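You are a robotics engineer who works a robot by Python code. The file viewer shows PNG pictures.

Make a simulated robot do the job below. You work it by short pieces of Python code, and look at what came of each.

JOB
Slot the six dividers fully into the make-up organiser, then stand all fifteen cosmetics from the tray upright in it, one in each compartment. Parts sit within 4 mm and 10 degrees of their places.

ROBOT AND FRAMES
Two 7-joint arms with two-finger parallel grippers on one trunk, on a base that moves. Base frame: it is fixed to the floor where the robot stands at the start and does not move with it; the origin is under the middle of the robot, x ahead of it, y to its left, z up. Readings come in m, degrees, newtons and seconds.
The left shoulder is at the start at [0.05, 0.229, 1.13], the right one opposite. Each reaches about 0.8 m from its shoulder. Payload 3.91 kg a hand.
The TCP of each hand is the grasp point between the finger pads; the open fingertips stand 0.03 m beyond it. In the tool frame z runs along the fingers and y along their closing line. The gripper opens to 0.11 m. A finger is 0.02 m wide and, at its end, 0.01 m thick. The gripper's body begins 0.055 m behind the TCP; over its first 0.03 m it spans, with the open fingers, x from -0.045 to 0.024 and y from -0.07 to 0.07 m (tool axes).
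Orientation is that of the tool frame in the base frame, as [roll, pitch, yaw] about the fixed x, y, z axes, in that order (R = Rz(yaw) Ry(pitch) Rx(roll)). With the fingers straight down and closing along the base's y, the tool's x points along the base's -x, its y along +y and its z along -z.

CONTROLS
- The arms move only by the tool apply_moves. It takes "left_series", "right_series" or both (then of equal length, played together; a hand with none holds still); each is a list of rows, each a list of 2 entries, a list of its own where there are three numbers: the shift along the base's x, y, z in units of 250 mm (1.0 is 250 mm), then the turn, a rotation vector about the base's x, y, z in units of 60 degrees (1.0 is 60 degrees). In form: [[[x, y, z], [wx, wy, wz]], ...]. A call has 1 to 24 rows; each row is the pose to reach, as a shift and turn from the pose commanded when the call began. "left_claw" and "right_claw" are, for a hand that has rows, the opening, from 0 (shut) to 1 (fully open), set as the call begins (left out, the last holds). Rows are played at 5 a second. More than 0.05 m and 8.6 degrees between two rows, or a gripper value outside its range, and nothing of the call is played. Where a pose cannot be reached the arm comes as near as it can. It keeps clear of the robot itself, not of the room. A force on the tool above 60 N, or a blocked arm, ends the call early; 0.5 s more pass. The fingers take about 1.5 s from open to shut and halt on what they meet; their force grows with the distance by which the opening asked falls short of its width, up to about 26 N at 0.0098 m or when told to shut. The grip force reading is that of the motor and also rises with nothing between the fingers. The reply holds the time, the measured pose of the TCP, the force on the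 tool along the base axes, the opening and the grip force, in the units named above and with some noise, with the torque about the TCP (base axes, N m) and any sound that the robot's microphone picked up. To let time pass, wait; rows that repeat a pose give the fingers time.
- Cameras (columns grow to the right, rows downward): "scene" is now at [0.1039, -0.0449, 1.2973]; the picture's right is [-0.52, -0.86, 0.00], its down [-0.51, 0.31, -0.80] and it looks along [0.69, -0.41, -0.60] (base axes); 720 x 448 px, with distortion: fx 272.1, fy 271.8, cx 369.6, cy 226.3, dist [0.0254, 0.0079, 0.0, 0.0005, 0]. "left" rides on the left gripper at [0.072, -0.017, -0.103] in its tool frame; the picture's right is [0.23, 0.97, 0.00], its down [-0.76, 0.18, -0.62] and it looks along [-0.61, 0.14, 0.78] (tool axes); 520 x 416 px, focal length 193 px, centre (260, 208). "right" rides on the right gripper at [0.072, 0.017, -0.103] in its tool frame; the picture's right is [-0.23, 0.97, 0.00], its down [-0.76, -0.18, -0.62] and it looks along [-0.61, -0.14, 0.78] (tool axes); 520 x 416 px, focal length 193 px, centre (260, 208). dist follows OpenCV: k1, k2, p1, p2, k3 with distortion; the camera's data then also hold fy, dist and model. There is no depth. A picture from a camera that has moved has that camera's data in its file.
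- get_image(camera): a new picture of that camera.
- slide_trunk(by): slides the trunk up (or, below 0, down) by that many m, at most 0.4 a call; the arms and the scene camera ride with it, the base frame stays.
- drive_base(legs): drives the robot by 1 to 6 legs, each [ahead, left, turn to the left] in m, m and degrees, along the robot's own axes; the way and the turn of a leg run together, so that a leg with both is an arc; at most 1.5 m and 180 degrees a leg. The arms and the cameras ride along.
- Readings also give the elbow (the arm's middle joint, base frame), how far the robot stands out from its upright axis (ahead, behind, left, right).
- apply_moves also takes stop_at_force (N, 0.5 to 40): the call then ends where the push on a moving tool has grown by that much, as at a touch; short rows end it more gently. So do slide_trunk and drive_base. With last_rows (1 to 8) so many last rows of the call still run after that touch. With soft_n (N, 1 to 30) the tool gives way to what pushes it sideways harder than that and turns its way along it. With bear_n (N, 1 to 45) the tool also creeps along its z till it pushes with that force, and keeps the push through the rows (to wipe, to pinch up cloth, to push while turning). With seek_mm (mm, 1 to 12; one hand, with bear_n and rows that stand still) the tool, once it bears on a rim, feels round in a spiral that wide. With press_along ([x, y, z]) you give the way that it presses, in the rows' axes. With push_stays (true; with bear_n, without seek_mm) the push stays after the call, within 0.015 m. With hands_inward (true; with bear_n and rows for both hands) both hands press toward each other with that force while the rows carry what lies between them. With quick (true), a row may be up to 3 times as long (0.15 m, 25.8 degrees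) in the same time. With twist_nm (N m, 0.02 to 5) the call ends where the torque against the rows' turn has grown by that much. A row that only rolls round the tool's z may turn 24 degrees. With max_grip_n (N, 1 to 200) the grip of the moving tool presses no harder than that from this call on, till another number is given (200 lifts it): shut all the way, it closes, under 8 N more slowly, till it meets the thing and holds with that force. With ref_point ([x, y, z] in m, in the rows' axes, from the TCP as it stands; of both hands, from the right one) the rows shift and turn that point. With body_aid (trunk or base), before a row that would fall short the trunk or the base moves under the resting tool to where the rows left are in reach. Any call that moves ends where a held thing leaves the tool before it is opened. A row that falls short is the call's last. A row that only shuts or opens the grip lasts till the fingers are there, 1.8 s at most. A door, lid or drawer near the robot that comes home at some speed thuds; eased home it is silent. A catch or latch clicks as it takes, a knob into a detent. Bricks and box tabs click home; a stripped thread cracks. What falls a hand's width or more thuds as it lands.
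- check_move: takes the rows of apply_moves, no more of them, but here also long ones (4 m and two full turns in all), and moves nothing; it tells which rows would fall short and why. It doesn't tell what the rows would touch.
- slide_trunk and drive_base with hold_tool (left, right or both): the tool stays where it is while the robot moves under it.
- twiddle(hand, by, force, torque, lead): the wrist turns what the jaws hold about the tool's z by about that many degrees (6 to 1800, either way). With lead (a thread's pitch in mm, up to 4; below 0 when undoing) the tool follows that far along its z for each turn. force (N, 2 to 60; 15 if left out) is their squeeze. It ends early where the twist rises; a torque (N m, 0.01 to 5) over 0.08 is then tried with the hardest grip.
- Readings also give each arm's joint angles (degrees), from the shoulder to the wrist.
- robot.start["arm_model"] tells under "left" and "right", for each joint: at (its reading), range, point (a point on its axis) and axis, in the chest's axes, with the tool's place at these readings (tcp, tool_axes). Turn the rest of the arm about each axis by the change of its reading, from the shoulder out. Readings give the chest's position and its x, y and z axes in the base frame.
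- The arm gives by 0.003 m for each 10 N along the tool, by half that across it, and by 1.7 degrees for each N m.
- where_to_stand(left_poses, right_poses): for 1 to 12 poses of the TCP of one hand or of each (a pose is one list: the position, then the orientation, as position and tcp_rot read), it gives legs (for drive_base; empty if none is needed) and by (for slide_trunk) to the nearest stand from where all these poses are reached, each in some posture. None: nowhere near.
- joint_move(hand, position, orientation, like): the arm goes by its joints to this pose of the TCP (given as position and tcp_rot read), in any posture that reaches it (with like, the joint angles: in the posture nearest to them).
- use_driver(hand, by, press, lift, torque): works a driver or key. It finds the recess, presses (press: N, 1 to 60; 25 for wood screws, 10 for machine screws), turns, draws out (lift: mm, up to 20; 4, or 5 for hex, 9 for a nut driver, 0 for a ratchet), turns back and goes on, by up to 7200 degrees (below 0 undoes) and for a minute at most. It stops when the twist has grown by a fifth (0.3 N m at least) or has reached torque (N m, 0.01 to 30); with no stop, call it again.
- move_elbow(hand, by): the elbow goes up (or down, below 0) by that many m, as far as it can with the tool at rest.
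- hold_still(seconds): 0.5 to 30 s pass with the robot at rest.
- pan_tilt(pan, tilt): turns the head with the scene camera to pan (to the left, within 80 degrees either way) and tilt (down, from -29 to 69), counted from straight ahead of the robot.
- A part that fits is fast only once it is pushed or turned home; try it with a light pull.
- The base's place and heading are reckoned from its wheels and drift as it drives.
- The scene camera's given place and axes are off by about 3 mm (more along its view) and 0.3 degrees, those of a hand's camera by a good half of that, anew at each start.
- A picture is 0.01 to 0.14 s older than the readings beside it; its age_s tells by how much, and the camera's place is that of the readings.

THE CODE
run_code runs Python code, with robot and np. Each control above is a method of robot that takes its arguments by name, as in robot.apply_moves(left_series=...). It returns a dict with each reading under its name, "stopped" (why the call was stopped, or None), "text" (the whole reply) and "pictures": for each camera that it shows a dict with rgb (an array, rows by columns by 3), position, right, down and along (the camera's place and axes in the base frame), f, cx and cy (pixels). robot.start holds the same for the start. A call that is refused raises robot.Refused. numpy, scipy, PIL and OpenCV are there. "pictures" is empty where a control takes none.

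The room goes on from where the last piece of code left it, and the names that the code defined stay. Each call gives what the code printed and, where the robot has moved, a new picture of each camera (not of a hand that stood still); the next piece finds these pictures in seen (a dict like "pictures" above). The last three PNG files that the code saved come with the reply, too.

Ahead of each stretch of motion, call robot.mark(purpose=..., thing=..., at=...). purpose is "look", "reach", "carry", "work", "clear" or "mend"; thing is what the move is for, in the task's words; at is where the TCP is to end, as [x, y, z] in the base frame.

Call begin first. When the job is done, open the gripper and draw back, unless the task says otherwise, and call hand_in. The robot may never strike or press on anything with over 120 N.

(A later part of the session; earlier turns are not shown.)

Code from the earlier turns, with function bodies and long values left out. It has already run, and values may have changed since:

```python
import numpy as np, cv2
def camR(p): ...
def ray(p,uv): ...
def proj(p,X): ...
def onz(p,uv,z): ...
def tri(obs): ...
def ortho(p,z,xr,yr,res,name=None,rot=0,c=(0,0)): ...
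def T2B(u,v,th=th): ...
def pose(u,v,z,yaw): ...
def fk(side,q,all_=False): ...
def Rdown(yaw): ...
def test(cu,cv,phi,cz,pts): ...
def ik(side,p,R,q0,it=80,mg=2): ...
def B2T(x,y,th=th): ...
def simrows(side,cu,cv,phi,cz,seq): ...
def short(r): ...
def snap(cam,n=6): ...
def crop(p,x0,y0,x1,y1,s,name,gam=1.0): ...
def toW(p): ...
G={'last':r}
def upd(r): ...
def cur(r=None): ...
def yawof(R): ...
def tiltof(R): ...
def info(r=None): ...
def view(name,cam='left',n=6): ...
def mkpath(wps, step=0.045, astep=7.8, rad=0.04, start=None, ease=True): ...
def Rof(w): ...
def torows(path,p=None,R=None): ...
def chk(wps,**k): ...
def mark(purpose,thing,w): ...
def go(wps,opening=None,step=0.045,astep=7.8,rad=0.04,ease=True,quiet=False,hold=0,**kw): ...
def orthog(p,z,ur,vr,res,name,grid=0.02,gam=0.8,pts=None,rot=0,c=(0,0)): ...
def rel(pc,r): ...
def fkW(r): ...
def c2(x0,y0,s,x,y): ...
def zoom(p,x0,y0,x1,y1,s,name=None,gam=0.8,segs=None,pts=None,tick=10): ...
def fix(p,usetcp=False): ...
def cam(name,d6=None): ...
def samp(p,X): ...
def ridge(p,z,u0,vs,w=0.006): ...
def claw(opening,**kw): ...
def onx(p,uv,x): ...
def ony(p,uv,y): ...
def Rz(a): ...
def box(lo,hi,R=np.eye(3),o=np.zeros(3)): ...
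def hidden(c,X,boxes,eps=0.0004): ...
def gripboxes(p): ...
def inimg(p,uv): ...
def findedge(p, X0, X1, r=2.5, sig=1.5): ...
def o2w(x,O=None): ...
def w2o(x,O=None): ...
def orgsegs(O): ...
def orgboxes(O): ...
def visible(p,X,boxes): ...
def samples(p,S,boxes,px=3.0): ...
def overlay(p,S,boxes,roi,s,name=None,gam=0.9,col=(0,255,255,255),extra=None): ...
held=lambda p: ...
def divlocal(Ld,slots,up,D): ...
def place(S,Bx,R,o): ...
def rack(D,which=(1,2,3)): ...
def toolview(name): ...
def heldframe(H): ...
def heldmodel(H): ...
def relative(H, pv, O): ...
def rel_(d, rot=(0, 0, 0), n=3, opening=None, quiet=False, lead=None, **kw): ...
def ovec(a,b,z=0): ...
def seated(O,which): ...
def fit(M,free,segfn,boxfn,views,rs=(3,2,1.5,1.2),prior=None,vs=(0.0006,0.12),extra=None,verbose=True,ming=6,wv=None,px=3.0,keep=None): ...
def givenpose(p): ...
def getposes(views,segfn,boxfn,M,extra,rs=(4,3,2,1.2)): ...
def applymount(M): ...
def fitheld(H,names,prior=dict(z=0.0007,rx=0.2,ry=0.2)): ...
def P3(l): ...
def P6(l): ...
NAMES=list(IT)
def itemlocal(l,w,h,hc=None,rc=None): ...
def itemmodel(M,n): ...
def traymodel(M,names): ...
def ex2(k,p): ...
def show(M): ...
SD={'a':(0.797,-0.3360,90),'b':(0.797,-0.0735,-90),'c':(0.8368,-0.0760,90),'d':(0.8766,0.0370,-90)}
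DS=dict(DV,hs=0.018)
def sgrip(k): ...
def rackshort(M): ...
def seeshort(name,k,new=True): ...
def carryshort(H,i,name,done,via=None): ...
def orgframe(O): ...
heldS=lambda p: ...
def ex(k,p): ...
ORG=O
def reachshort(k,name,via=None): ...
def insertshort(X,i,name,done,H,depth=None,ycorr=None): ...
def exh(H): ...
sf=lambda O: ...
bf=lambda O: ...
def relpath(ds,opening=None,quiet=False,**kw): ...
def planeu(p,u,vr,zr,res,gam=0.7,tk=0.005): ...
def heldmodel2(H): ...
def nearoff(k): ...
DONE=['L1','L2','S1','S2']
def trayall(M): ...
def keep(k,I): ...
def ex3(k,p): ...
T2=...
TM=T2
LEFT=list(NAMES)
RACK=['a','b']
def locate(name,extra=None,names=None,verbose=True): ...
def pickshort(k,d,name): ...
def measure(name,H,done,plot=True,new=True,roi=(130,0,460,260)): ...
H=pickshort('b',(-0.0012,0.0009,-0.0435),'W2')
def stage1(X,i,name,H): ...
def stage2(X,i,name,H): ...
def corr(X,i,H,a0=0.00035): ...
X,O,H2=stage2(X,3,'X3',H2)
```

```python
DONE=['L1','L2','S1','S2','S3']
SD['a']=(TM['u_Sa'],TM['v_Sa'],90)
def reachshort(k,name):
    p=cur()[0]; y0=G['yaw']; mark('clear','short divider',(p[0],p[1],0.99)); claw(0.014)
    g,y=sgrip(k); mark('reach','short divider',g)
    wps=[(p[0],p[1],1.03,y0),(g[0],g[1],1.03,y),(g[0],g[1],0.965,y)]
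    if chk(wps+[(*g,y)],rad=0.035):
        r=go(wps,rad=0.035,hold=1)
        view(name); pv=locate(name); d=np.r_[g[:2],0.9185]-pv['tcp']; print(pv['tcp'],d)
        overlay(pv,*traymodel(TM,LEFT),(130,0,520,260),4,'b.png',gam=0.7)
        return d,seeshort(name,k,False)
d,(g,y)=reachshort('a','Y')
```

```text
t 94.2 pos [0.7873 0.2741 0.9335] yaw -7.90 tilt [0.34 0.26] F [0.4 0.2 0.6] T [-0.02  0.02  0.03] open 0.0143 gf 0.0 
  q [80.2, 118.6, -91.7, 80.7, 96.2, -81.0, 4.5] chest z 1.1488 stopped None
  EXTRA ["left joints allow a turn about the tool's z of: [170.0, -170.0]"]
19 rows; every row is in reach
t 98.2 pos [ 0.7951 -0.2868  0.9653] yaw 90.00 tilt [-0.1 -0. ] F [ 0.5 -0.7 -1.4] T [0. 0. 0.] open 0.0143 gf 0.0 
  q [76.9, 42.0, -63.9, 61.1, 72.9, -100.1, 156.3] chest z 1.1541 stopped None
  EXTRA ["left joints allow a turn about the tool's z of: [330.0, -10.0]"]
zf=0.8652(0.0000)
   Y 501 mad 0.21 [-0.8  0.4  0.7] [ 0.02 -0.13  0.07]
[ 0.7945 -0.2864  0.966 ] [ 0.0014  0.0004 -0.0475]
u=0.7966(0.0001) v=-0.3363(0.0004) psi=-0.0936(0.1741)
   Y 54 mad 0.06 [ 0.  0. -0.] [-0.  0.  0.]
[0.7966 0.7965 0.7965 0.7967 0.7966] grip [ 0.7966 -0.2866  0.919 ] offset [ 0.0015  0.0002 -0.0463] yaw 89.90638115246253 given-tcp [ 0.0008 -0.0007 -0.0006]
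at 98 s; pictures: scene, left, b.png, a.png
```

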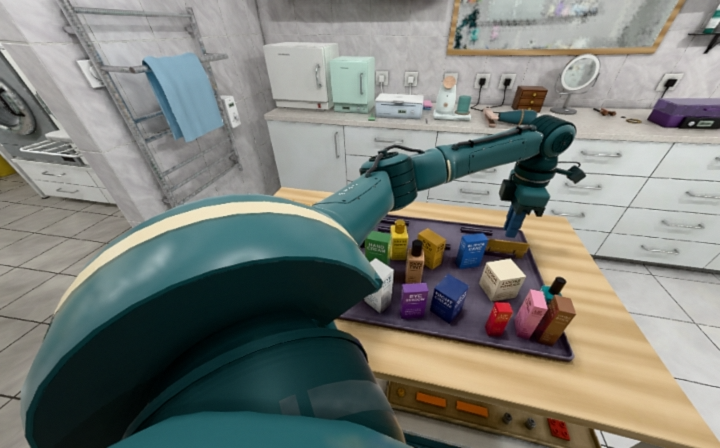

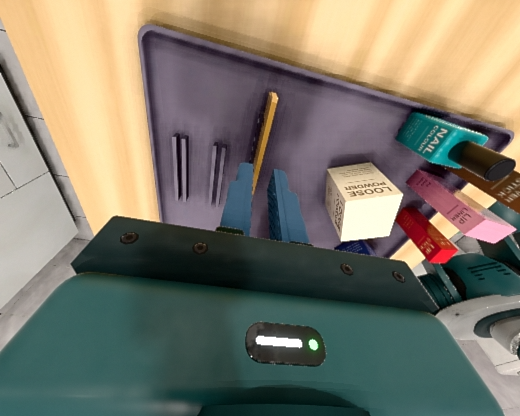

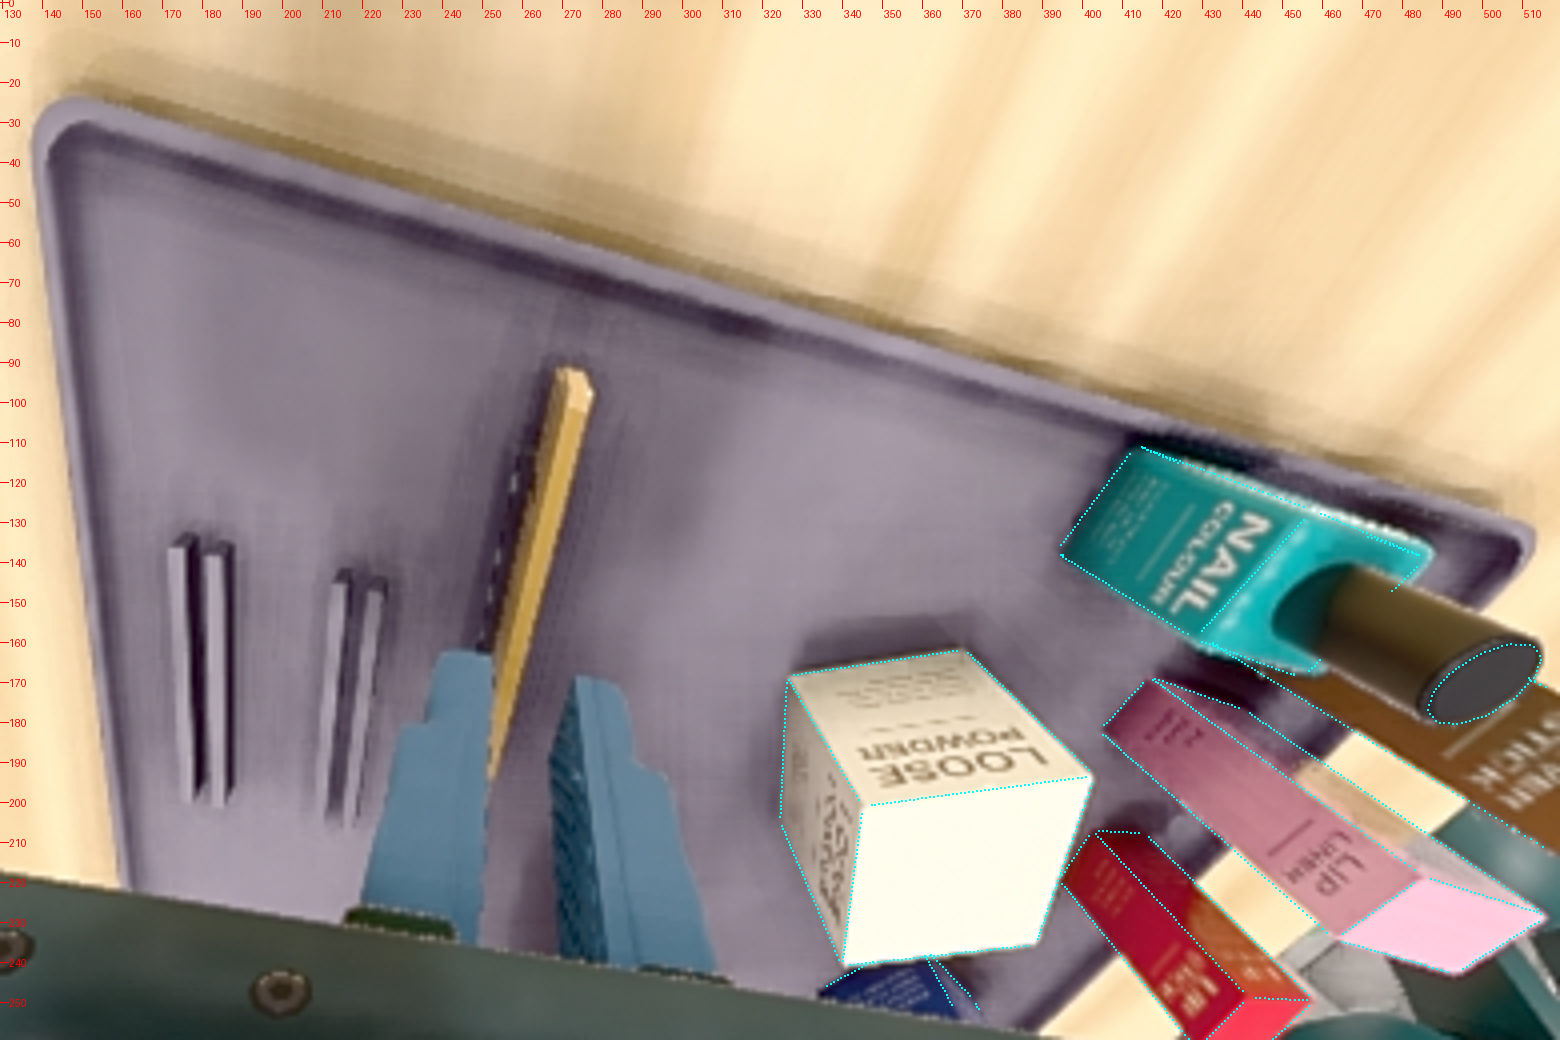

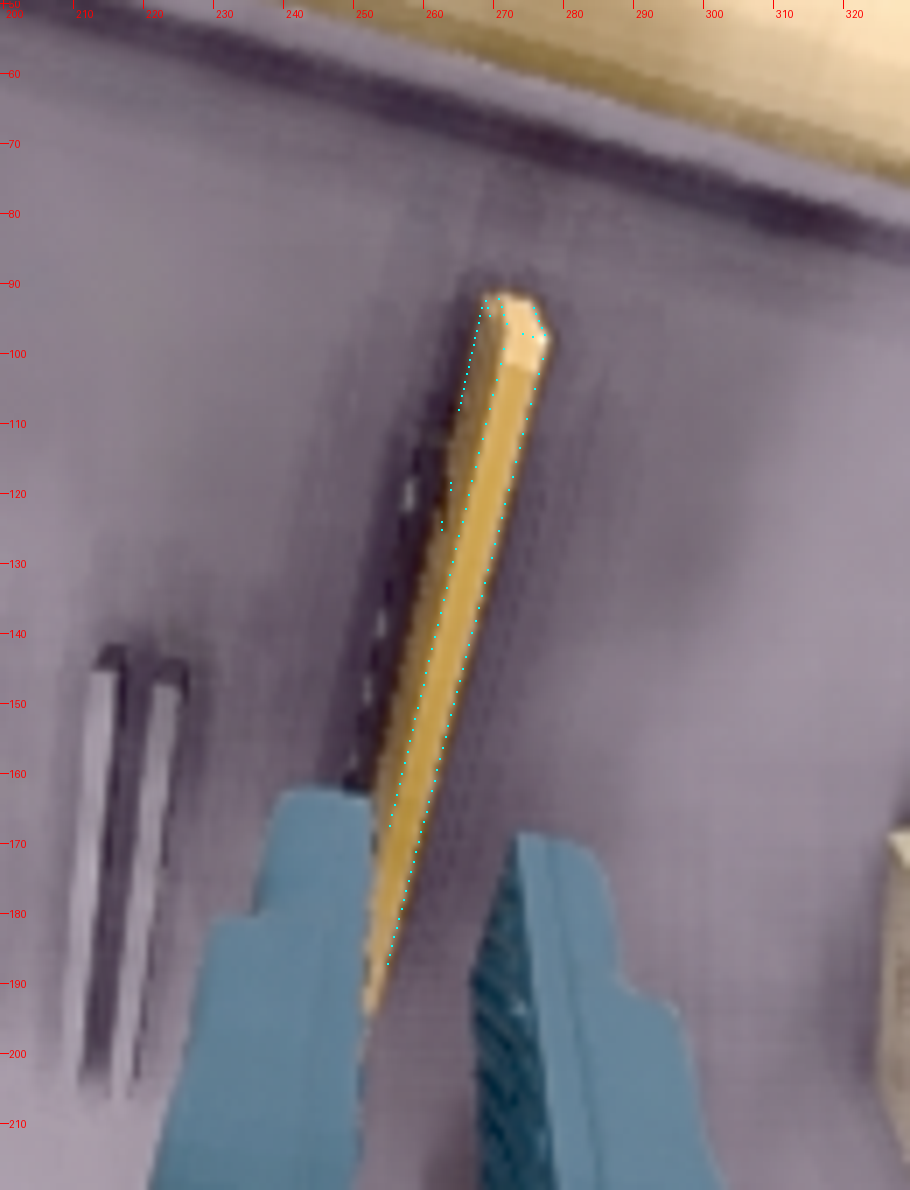

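```python
def pickshort(k,d,name):
    r=rel_(d,n=3,lead=2,quiet=True); claw(0.0); view(name,n=4); RACK.remove(k)
    pv=locate(name,extra=lambda k,p:heldS(p)); zh=pv['tcp'][2]-TM['ztd']; print('tcp',pv['tcp'],'held z',zh)
    up=pv['R'].T@np.array([0,0,1.]); ry=np.degrees(np.arcsin(-up[0])); print('lean along divider',ry)
    H,PT=fit(dict(DS,kind='S',x=0.0497,y=-0.0003,z=zh,rx=0.,ry=ry,psi=0.),['x','y','rx','psi'],lambda H:heldmodel2(H)[0],lambda H:heldmodel2(H)[1],[toolview(name)],vs=(1e-6,1e-4),prior=dict(rx=0.15,psi=0.15),rs=(3,2,1.5,1.2),px=1.5)
    overlay(PT['T_'+name],*heldmodel(H),(230,60,320,200),6,'b.png',gam=0.7)
    return H
def carryshort(H,i,name,done):
    w=o2w([H['x']+0.0004,ORG['b%d'%i],0]); yaw=ORG['psi']; p=cur()[0]; y0=G['yaw']
    mark('carry','short divider',(w[0],w[1],0.932))
    wps=[(p[0],p[1],1.05,y0),(w[0],w[1],1.05,yaw),(w[0],w[1],0.983,yaw)]
    if chk(wps+[(w[0],w[1],0.928,yaw)],rad=0.04):
        r=go(wps,rad=0.04,hold=1)
        return measure(name,H,done,roi=(60,0,390,260))
H=pickshort('a',d,'Y2')
X,O,H2=carryshort(H,4,'Z',DONE)
```

```text
t 99.7 pos [ 0.7978 -0.2848  0.9171] yaw 90.00 tilt [-0.1 -0. ] F [-1.2 -0.5  0.4] T [0.02 0.03 0.04] open 0.0036 gf 25.4 
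  q [72.0, 41.7, -63.9, 60.1, 71.5, -94.9, 155.3] chest z 1.1541 stopped None
  EXTRA ["left joints allow a turn about the tool's z of: [330.0, -20.0]"]
zf=0.8652(0.0000)
   Y2 341 mad 0.23 [-0.4 -0.7  2.1] [-0.05  0.   -0.06]
tcp [ 0.7975 -0.2855  0.9191] held z 0.009916968530379267
lean along divider -0.14570158868186903
x=0.0506(0.0001) y=0.0001(0.0001) rx=0.0239(0.1013) psi=-0.0140(0.1174)
   T_Y2 113 mad 0.10 [-0. -0.  0.] [-0. -0.  0.]
20 rows; every row is in reach
t 103.9 pos [0.7923 0.3017 0.983 ] yaw -8.20 tilt [-0.1   0.01] F [-0.1 -1.2  0.1] T [-0.01 -0.03 -0.01] open 0.0031 gf 25.9 
  q [78.7, 119.3, -83.3, 75.0, 96.3, -88.3, -1.2] chest z 1.1506 stopped None
  EXTRA ["left joints allow a turn about the tool's z of: [170.0, -170.0]"]
u=0.7175(0.0009) v=0.1414(0.0009) psi=-8.2108(0.0988) daL1=0.0002(0.0000) dbL1=0.0000(0.0002) daL2=-0.0006(0.0001) dbL2=-0.0002(0.0002) dbS1=-0.0001(0.0001) dbS2=0.0002(0.0001) dbS3=-0.0005(0.0001)
   Z 1269 mad 0.14 [ 0.  -0.4  0.1] [ 0.11 -0.03  0.  ]
x=0.0507(0.0001) y=0.0001(0.0000) rx=0.1400(0.0758) psi=0.0025(0.0862)
   T_Z 120 mad 0.12 [-0.  0.  0.] [-0. -0. -0.]
[[  0.51 169.37  59.8 ]
 [113.09 169.39  60.16]
 [  0.59 169.26  35.3 ]
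 [113.17 169.28  35.66]
 [  0.65 169.17  15.2 ]
 [113.23 169.19  15.56]] 
 tcp [0.7924 0.3015 0.9831] yaw -8.20 [ 0.0076 -0.0108]
at 104 s; pictures: scene, left, b.png, a.png
```

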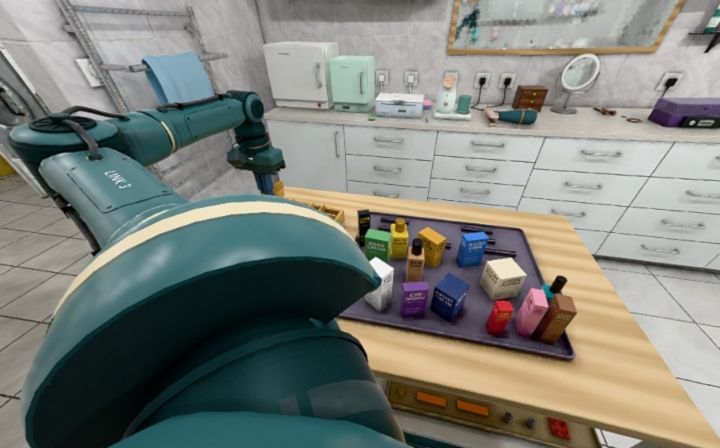

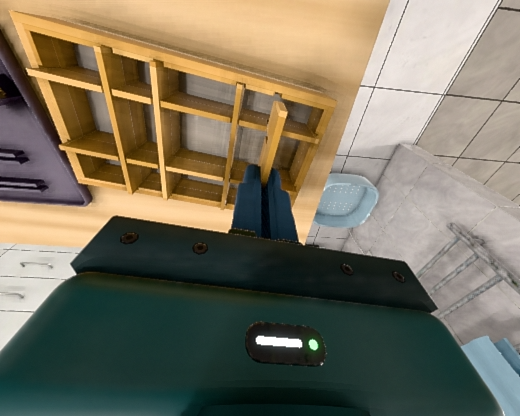

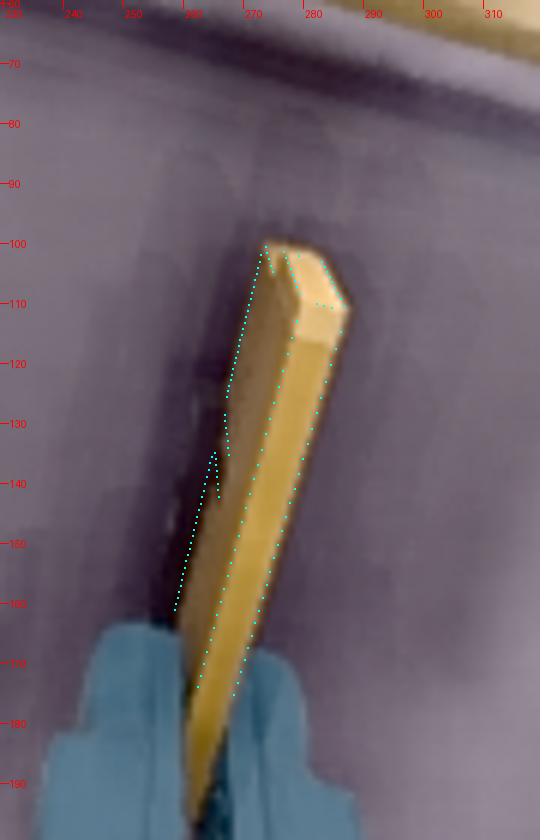

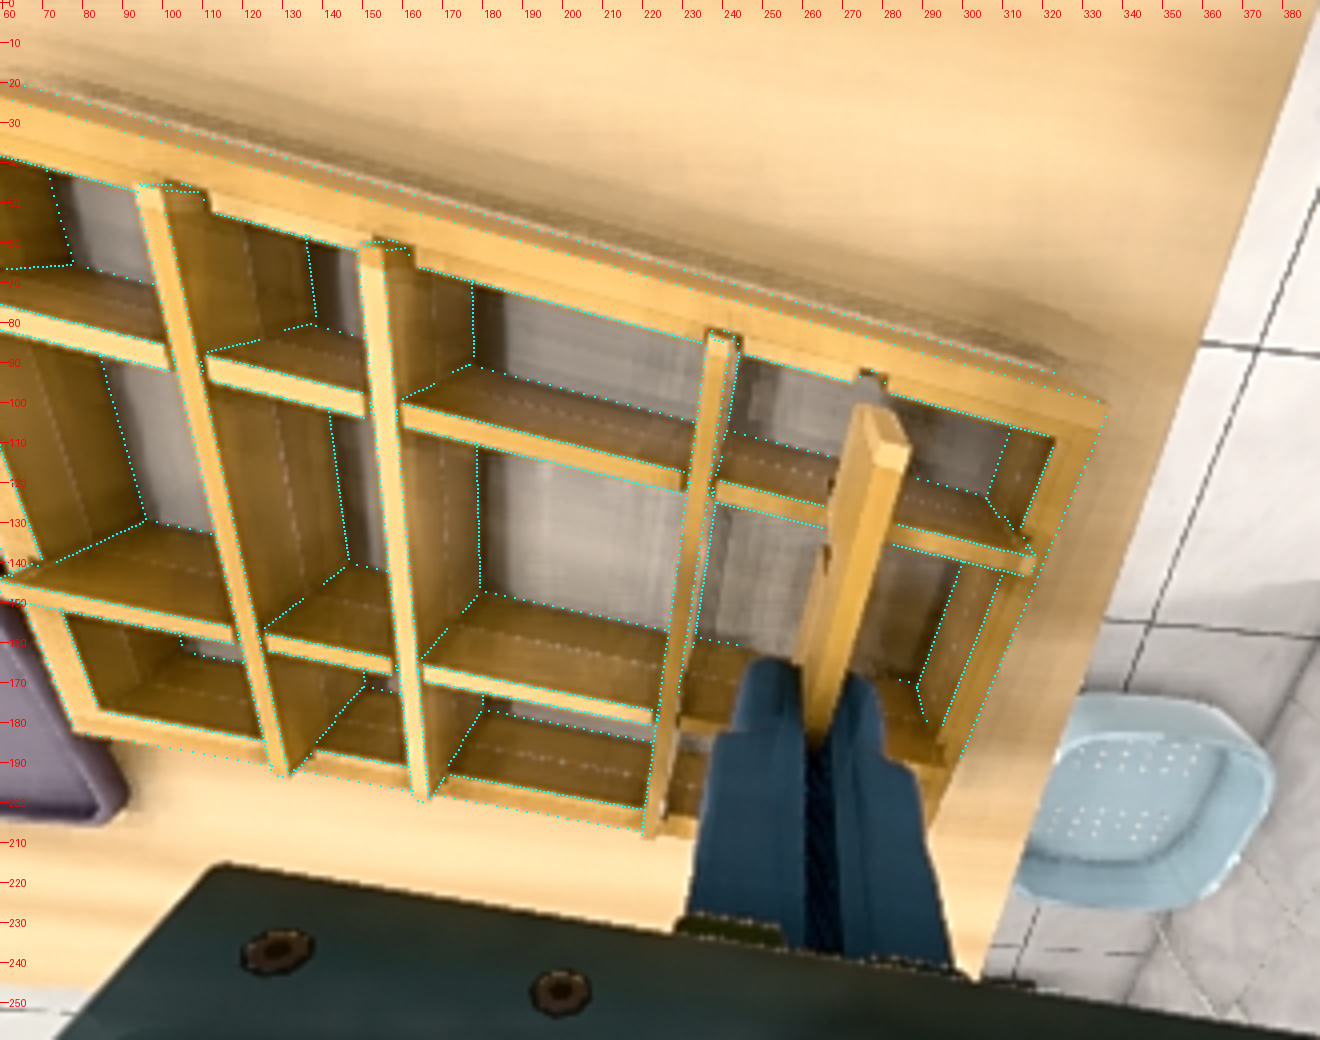

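```python
X,O,H2=stage1(X,4,'Z2',H2)
```

```text
corr -0.00030074597644315864 0.0016017156745336547 0 -0.023378784813286525
t 105.3 pos [0.7917 0.3025 0.9605] yaw -8.00 tilt [-0.21 -0.07] F [-1.1 -0.   0.7] T [ 0.03  0.   -0.02] open 0.0031 gf 26.5 
  q [79.6, 119.1, -87.9, 75.0, 96.8, -84.6, -1.5] chest z 1.1506 stopped None
  EXTRA ["left joints allow a turn about the tool's z of: [170.0, -170.0]"]
u=0.7176(0.0009) v=0.1406(0.0009) psi=-8.0416(0.0987) daL1=0.0002(0.0000) dbL1=0.0002(0.0002) daL2=-0.0006(0.0001) dbL2=-0.0003(0.0002) dbS1=-0.0001(0.0001) dbS2=0.0002(0.0001) dbS3=-0.0005(0.0001)
   Z2 1327 mad 0.14 [-0.  -0.2 -0.6] [ 0.21  0.01 -0.  ]
x=0.0506(0.0001) y=0.0001(0.0000) rx=0.2144(0.0781) psi=0.0274(0.0858)
   T_Z2 120 mad 0.09 [ 0. -0.  0.] [-0. -0. -0.]
[[  0.09 171.01  36.51]
 [112.67 171.03  36.98]
 [  0.19 170.87  12.01]
 [112.77 170.89  12.48]
 [  0.28 170.76  -8.09]
 [112.86 170.78  -7.62]] 
 tcp [0.7917 0.3027 0.9599] yaw -8.00 [-0.0029 -0.0626]
at 105 s; pictures: scene, left, a.png
```

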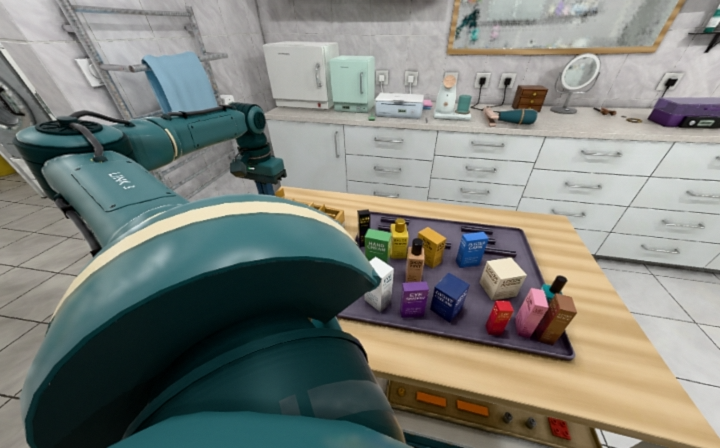

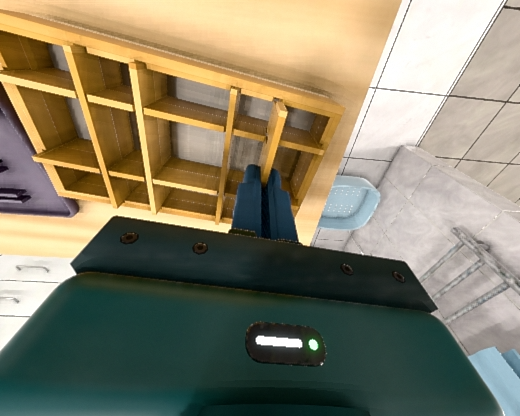

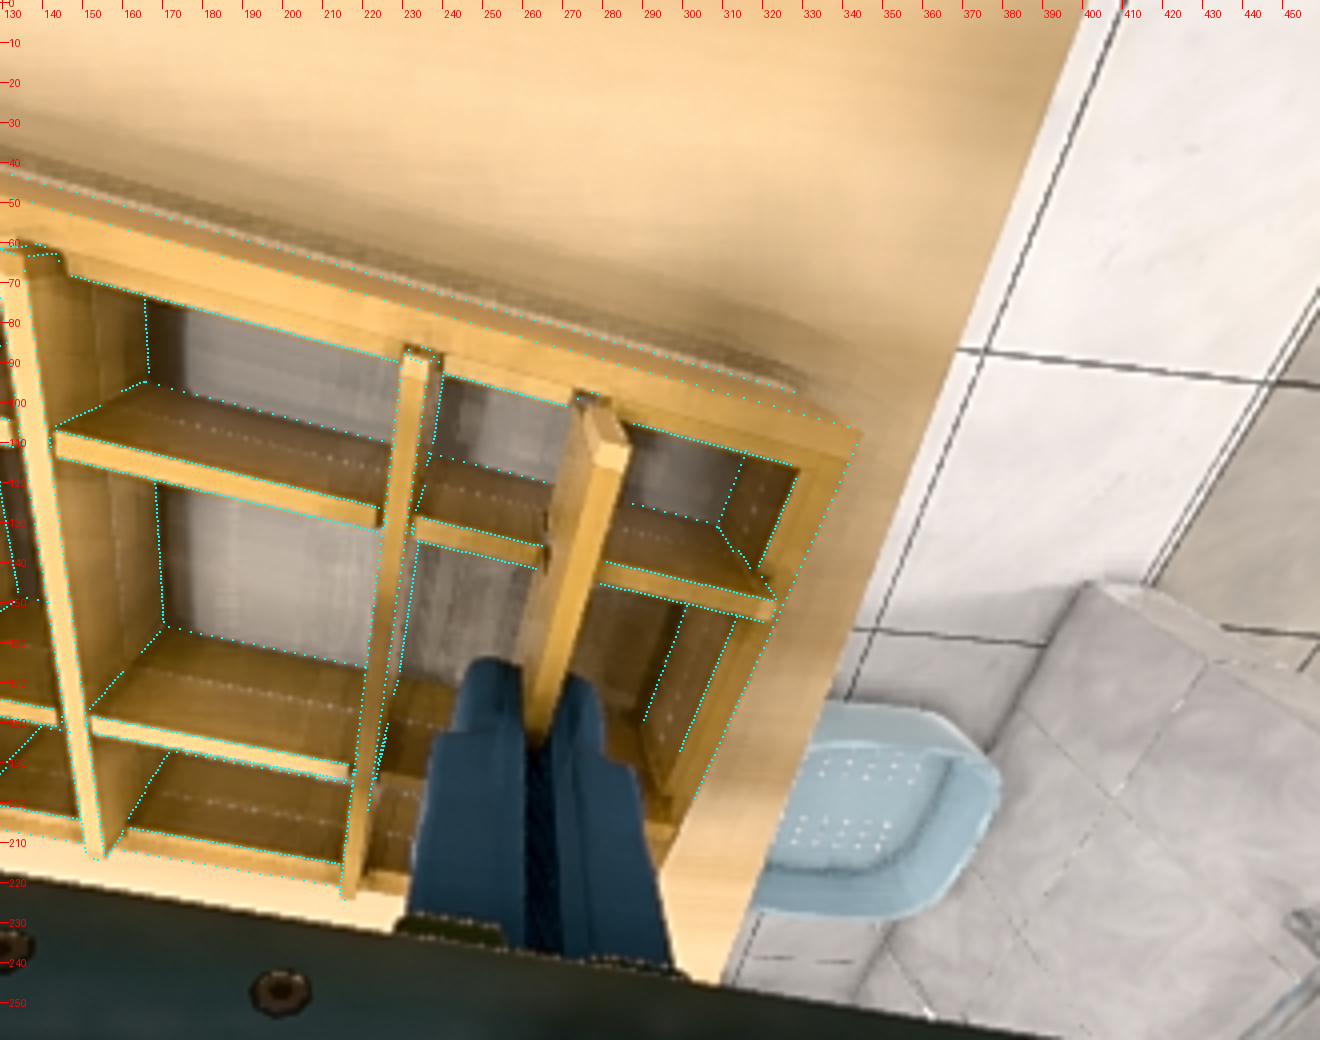

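```python
import inspect
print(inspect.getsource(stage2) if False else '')
X,O,H2=stage2(X,4,'Z3',H2)
info()
```

```text
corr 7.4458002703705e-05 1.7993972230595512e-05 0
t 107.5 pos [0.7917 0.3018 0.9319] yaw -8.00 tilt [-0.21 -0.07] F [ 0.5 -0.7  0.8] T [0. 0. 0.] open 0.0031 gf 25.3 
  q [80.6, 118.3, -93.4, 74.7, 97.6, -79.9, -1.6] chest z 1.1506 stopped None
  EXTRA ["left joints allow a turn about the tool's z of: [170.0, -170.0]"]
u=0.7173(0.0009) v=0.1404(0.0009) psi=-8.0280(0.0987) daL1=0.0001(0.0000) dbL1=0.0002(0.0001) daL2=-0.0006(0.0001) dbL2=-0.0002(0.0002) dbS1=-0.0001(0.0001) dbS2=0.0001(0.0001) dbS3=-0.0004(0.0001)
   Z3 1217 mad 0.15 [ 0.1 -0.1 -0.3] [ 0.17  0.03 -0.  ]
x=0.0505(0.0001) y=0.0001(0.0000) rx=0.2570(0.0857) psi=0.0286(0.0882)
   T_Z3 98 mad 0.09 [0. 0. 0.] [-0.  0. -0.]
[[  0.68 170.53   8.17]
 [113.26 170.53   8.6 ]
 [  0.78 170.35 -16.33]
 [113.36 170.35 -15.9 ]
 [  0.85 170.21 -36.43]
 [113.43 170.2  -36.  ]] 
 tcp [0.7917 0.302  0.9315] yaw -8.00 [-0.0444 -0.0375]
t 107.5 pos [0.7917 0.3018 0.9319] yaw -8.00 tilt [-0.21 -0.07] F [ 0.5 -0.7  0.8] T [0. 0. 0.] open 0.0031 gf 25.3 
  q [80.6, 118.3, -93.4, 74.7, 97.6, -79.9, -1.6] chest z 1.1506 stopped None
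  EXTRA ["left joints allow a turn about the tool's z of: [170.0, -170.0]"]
at 108 s; pictures: scene, left, a.png
```

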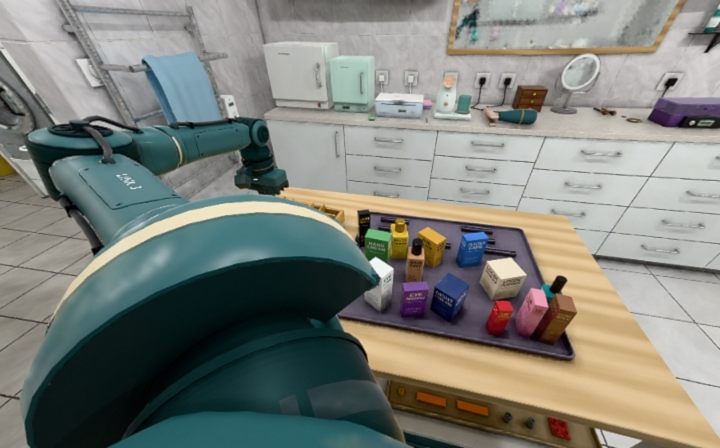

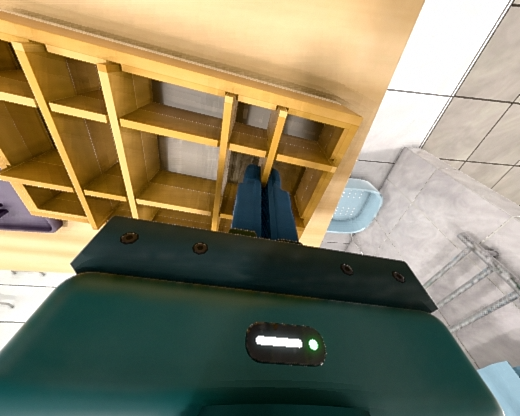

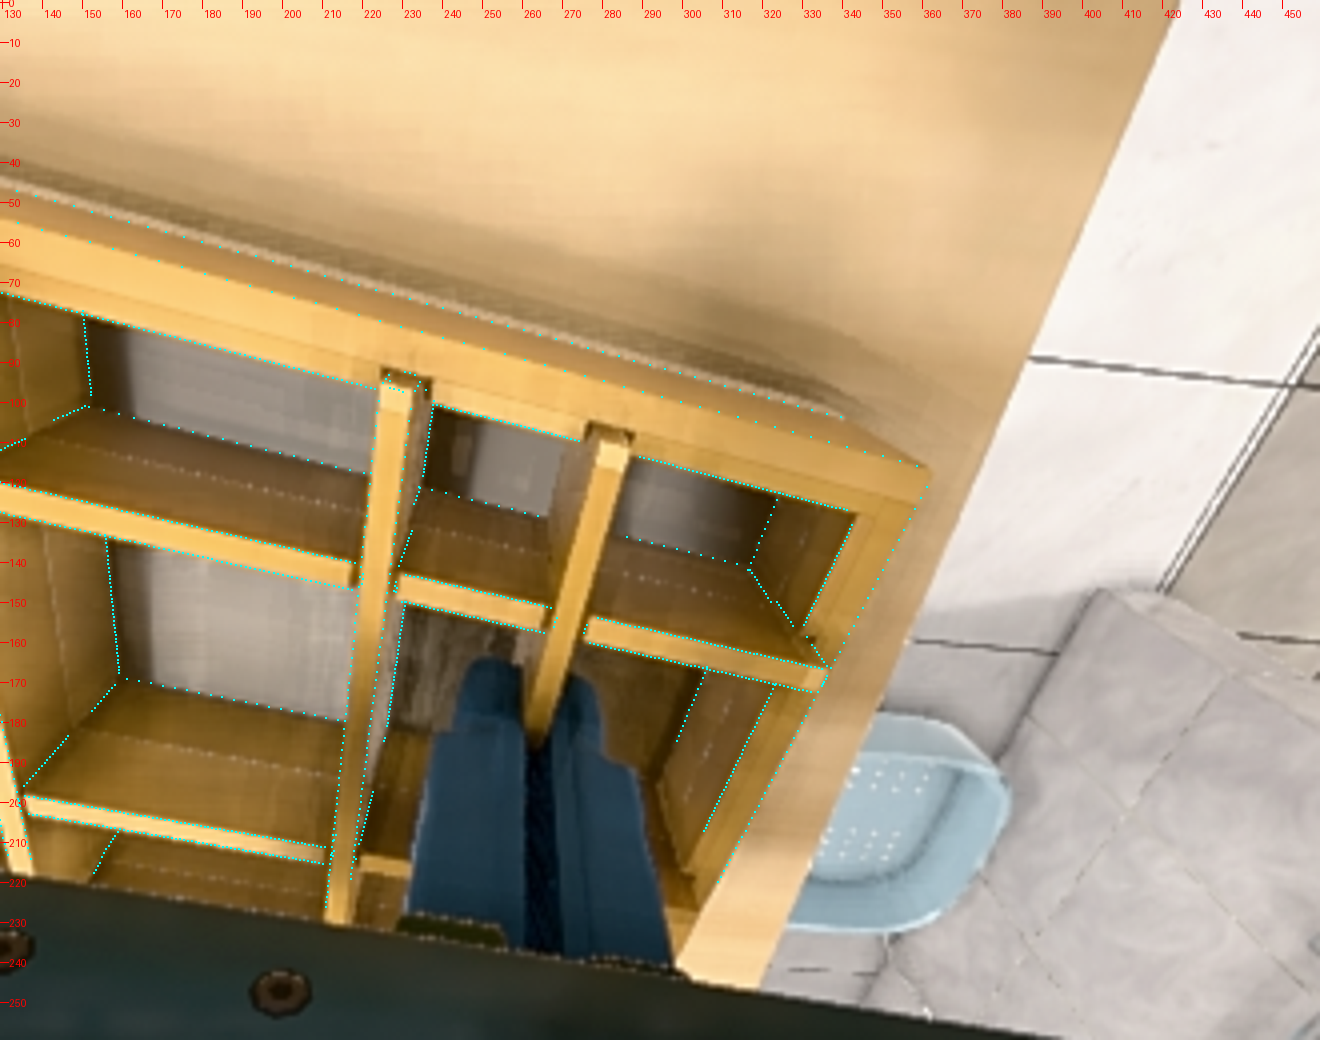

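```python
print(O)
import inspect
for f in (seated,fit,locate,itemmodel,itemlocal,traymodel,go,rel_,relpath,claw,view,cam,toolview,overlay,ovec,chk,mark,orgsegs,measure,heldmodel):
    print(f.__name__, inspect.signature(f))
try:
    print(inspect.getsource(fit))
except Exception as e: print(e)
S,B=seated(O,DONE+['S4'])
print(len(S),len(B))
print(TM)
print(LEFT, NAMES)
```

```text
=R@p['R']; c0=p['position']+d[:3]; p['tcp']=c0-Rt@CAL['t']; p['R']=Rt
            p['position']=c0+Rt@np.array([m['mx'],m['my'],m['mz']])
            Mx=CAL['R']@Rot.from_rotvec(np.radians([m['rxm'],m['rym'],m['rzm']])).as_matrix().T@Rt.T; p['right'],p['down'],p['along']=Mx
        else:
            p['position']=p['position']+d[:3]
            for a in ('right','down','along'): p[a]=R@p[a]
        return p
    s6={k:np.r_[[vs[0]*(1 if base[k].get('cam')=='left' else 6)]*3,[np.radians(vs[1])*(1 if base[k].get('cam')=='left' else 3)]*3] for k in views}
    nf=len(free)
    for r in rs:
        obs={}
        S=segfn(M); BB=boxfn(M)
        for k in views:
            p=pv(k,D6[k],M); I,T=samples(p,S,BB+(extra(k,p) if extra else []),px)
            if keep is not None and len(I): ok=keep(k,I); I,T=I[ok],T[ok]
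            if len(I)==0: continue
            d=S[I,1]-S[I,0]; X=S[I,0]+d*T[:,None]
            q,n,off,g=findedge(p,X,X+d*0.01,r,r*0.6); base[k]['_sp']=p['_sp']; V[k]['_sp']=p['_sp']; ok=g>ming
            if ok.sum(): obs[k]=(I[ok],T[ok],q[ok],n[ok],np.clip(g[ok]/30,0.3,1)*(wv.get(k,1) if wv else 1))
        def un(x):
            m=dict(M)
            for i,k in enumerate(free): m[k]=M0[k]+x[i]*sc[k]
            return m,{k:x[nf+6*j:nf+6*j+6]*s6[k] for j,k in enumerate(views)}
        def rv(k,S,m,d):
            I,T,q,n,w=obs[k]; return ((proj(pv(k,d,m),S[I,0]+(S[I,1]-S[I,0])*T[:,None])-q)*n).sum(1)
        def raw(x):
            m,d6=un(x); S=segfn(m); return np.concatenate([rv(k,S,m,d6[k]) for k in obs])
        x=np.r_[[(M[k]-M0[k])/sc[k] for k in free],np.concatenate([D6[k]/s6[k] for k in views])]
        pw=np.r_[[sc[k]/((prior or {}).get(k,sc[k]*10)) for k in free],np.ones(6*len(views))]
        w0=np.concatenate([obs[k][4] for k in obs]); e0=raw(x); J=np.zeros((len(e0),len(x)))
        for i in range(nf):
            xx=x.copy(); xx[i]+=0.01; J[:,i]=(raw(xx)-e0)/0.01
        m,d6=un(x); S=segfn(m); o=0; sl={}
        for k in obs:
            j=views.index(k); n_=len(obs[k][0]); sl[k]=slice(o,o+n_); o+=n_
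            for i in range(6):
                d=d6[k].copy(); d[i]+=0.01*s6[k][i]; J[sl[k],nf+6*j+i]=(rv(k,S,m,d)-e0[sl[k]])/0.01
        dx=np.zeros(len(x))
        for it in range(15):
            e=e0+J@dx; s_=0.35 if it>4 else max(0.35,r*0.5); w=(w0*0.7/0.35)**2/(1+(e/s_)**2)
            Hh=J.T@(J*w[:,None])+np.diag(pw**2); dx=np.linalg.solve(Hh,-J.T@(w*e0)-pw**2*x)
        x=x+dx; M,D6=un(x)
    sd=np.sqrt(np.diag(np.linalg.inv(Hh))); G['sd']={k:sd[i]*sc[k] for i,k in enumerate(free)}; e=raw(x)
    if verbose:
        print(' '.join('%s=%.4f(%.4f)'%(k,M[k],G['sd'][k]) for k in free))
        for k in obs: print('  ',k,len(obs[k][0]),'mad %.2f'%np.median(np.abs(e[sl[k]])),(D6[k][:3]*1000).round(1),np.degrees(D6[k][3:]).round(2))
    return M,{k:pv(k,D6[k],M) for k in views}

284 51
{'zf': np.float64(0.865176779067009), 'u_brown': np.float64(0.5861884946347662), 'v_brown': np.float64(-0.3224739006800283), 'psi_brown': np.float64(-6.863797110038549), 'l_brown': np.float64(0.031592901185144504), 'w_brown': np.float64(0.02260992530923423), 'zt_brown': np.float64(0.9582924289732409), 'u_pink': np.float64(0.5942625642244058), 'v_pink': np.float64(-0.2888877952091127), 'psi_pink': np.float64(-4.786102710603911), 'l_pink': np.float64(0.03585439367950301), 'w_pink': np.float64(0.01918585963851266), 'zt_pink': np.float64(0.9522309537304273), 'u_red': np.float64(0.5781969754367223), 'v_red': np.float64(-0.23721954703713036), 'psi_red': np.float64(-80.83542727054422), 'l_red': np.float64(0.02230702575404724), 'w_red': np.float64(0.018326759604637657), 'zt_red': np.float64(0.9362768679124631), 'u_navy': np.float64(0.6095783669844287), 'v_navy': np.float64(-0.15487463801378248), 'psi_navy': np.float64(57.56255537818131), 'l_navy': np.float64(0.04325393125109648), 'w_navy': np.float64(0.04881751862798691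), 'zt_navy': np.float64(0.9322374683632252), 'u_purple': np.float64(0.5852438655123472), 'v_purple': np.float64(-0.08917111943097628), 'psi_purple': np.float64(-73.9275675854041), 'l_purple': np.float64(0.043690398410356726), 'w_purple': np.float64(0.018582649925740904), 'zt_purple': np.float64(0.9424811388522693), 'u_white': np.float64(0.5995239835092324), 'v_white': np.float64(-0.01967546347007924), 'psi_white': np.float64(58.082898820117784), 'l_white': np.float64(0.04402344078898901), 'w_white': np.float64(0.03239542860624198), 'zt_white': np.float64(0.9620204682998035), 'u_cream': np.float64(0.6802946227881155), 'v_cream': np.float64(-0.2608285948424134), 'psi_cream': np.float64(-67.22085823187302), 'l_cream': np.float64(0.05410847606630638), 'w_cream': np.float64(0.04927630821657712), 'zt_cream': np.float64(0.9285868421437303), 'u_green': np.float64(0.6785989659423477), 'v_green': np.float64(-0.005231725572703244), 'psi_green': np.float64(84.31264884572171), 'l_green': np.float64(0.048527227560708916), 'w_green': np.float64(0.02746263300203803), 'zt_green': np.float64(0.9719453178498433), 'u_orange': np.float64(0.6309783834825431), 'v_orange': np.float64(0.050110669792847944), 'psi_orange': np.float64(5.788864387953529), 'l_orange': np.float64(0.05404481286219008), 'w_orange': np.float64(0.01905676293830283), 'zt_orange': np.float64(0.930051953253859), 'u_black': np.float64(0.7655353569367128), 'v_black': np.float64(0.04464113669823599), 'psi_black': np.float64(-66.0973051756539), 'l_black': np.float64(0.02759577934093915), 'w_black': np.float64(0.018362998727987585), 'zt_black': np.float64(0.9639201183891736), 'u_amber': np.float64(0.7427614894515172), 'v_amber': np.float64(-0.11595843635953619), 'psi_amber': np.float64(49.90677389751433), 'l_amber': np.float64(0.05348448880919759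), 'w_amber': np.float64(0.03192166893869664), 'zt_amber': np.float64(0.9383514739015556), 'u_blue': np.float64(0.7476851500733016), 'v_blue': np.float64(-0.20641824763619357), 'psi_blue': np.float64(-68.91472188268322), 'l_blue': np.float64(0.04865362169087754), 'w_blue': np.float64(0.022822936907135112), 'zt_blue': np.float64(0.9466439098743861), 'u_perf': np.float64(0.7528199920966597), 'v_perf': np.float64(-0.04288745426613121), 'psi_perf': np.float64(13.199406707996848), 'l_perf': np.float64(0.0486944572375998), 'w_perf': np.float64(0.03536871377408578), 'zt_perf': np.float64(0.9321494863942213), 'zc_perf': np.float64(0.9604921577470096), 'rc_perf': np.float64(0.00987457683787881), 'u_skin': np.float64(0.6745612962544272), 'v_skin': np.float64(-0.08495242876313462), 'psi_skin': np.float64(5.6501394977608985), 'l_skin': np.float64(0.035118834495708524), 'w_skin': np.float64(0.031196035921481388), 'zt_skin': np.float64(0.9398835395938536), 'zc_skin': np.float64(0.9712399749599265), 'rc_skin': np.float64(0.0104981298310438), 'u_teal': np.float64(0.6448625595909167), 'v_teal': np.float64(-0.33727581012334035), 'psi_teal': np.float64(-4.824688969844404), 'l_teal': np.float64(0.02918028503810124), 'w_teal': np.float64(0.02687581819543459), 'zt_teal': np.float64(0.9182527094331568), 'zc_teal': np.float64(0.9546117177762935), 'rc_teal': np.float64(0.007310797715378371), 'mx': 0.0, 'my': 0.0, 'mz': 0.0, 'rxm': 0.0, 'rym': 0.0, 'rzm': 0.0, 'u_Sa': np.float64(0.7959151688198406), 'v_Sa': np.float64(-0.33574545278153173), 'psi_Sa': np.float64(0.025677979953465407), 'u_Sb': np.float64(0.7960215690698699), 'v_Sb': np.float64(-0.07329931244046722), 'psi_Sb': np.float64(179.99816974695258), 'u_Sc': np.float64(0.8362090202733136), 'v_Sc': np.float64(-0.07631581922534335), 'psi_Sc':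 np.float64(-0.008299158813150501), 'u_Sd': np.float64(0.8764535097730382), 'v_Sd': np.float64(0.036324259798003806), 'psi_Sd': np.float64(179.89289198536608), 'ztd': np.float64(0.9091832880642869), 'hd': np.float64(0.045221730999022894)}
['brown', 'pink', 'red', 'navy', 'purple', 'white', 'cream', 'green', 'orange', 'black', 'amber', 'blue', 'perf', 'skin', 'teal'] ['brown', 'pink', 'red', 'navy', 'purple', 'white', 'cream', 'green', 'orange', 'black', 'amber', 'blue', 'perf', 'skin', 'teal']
at 108 s; pictures: none, as the robot has not moved
```

```python
al=DONE+['S4']
sf=lambda O:seated(O,al)[0]; bf=lambda O:seated(O,al)[1]
fr=['dbS1','dbS2','dbS3','dbS4','daL1','daL2','dzS4','dzS3','dzS2','dzS1']
O4,PV=fit(O,['u','v','psi']+fr,sf,bf,['Z3'],extra=lambda k,p:gripboxes(p),rs=(2.5,1.5,1.2,1.2),prior=dict(u=0.002,v=0.002,psi=0.5,**{k:(0.003 if k[:2]=='dz' else 0.0006) for k in fr}),vs=(0.001,0.1))
overlay(PV['Z3'],sf(O4),bf(O4)+gripboxes(PV['Z3']),(200,80,320,200),10,'a.png')
```

```text
u=0.7173(0.0009) v=0.1404(0.0009) psi=-8.0065(0.0988) dbS1=0.0014(0.0002) dbS2=0.0002(0.0002) dbS3=-0.0008(0.0001) dbS4=-0.0004(0.0002) daL1=0.0002(0.0000) daL2=-0.0004(0.0001) dzS4=-0.0013(0.0010) dzS3=-0.0022(0.0010) dzS2=0.0005(0.0003) dzS1=0.0019(0.0002)
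   Z3 1226 mad 0.13 [-0.  -0.  -0.2] [ 0.11  0.02 -0.  ]
at 108 s; pictures: a.png
```

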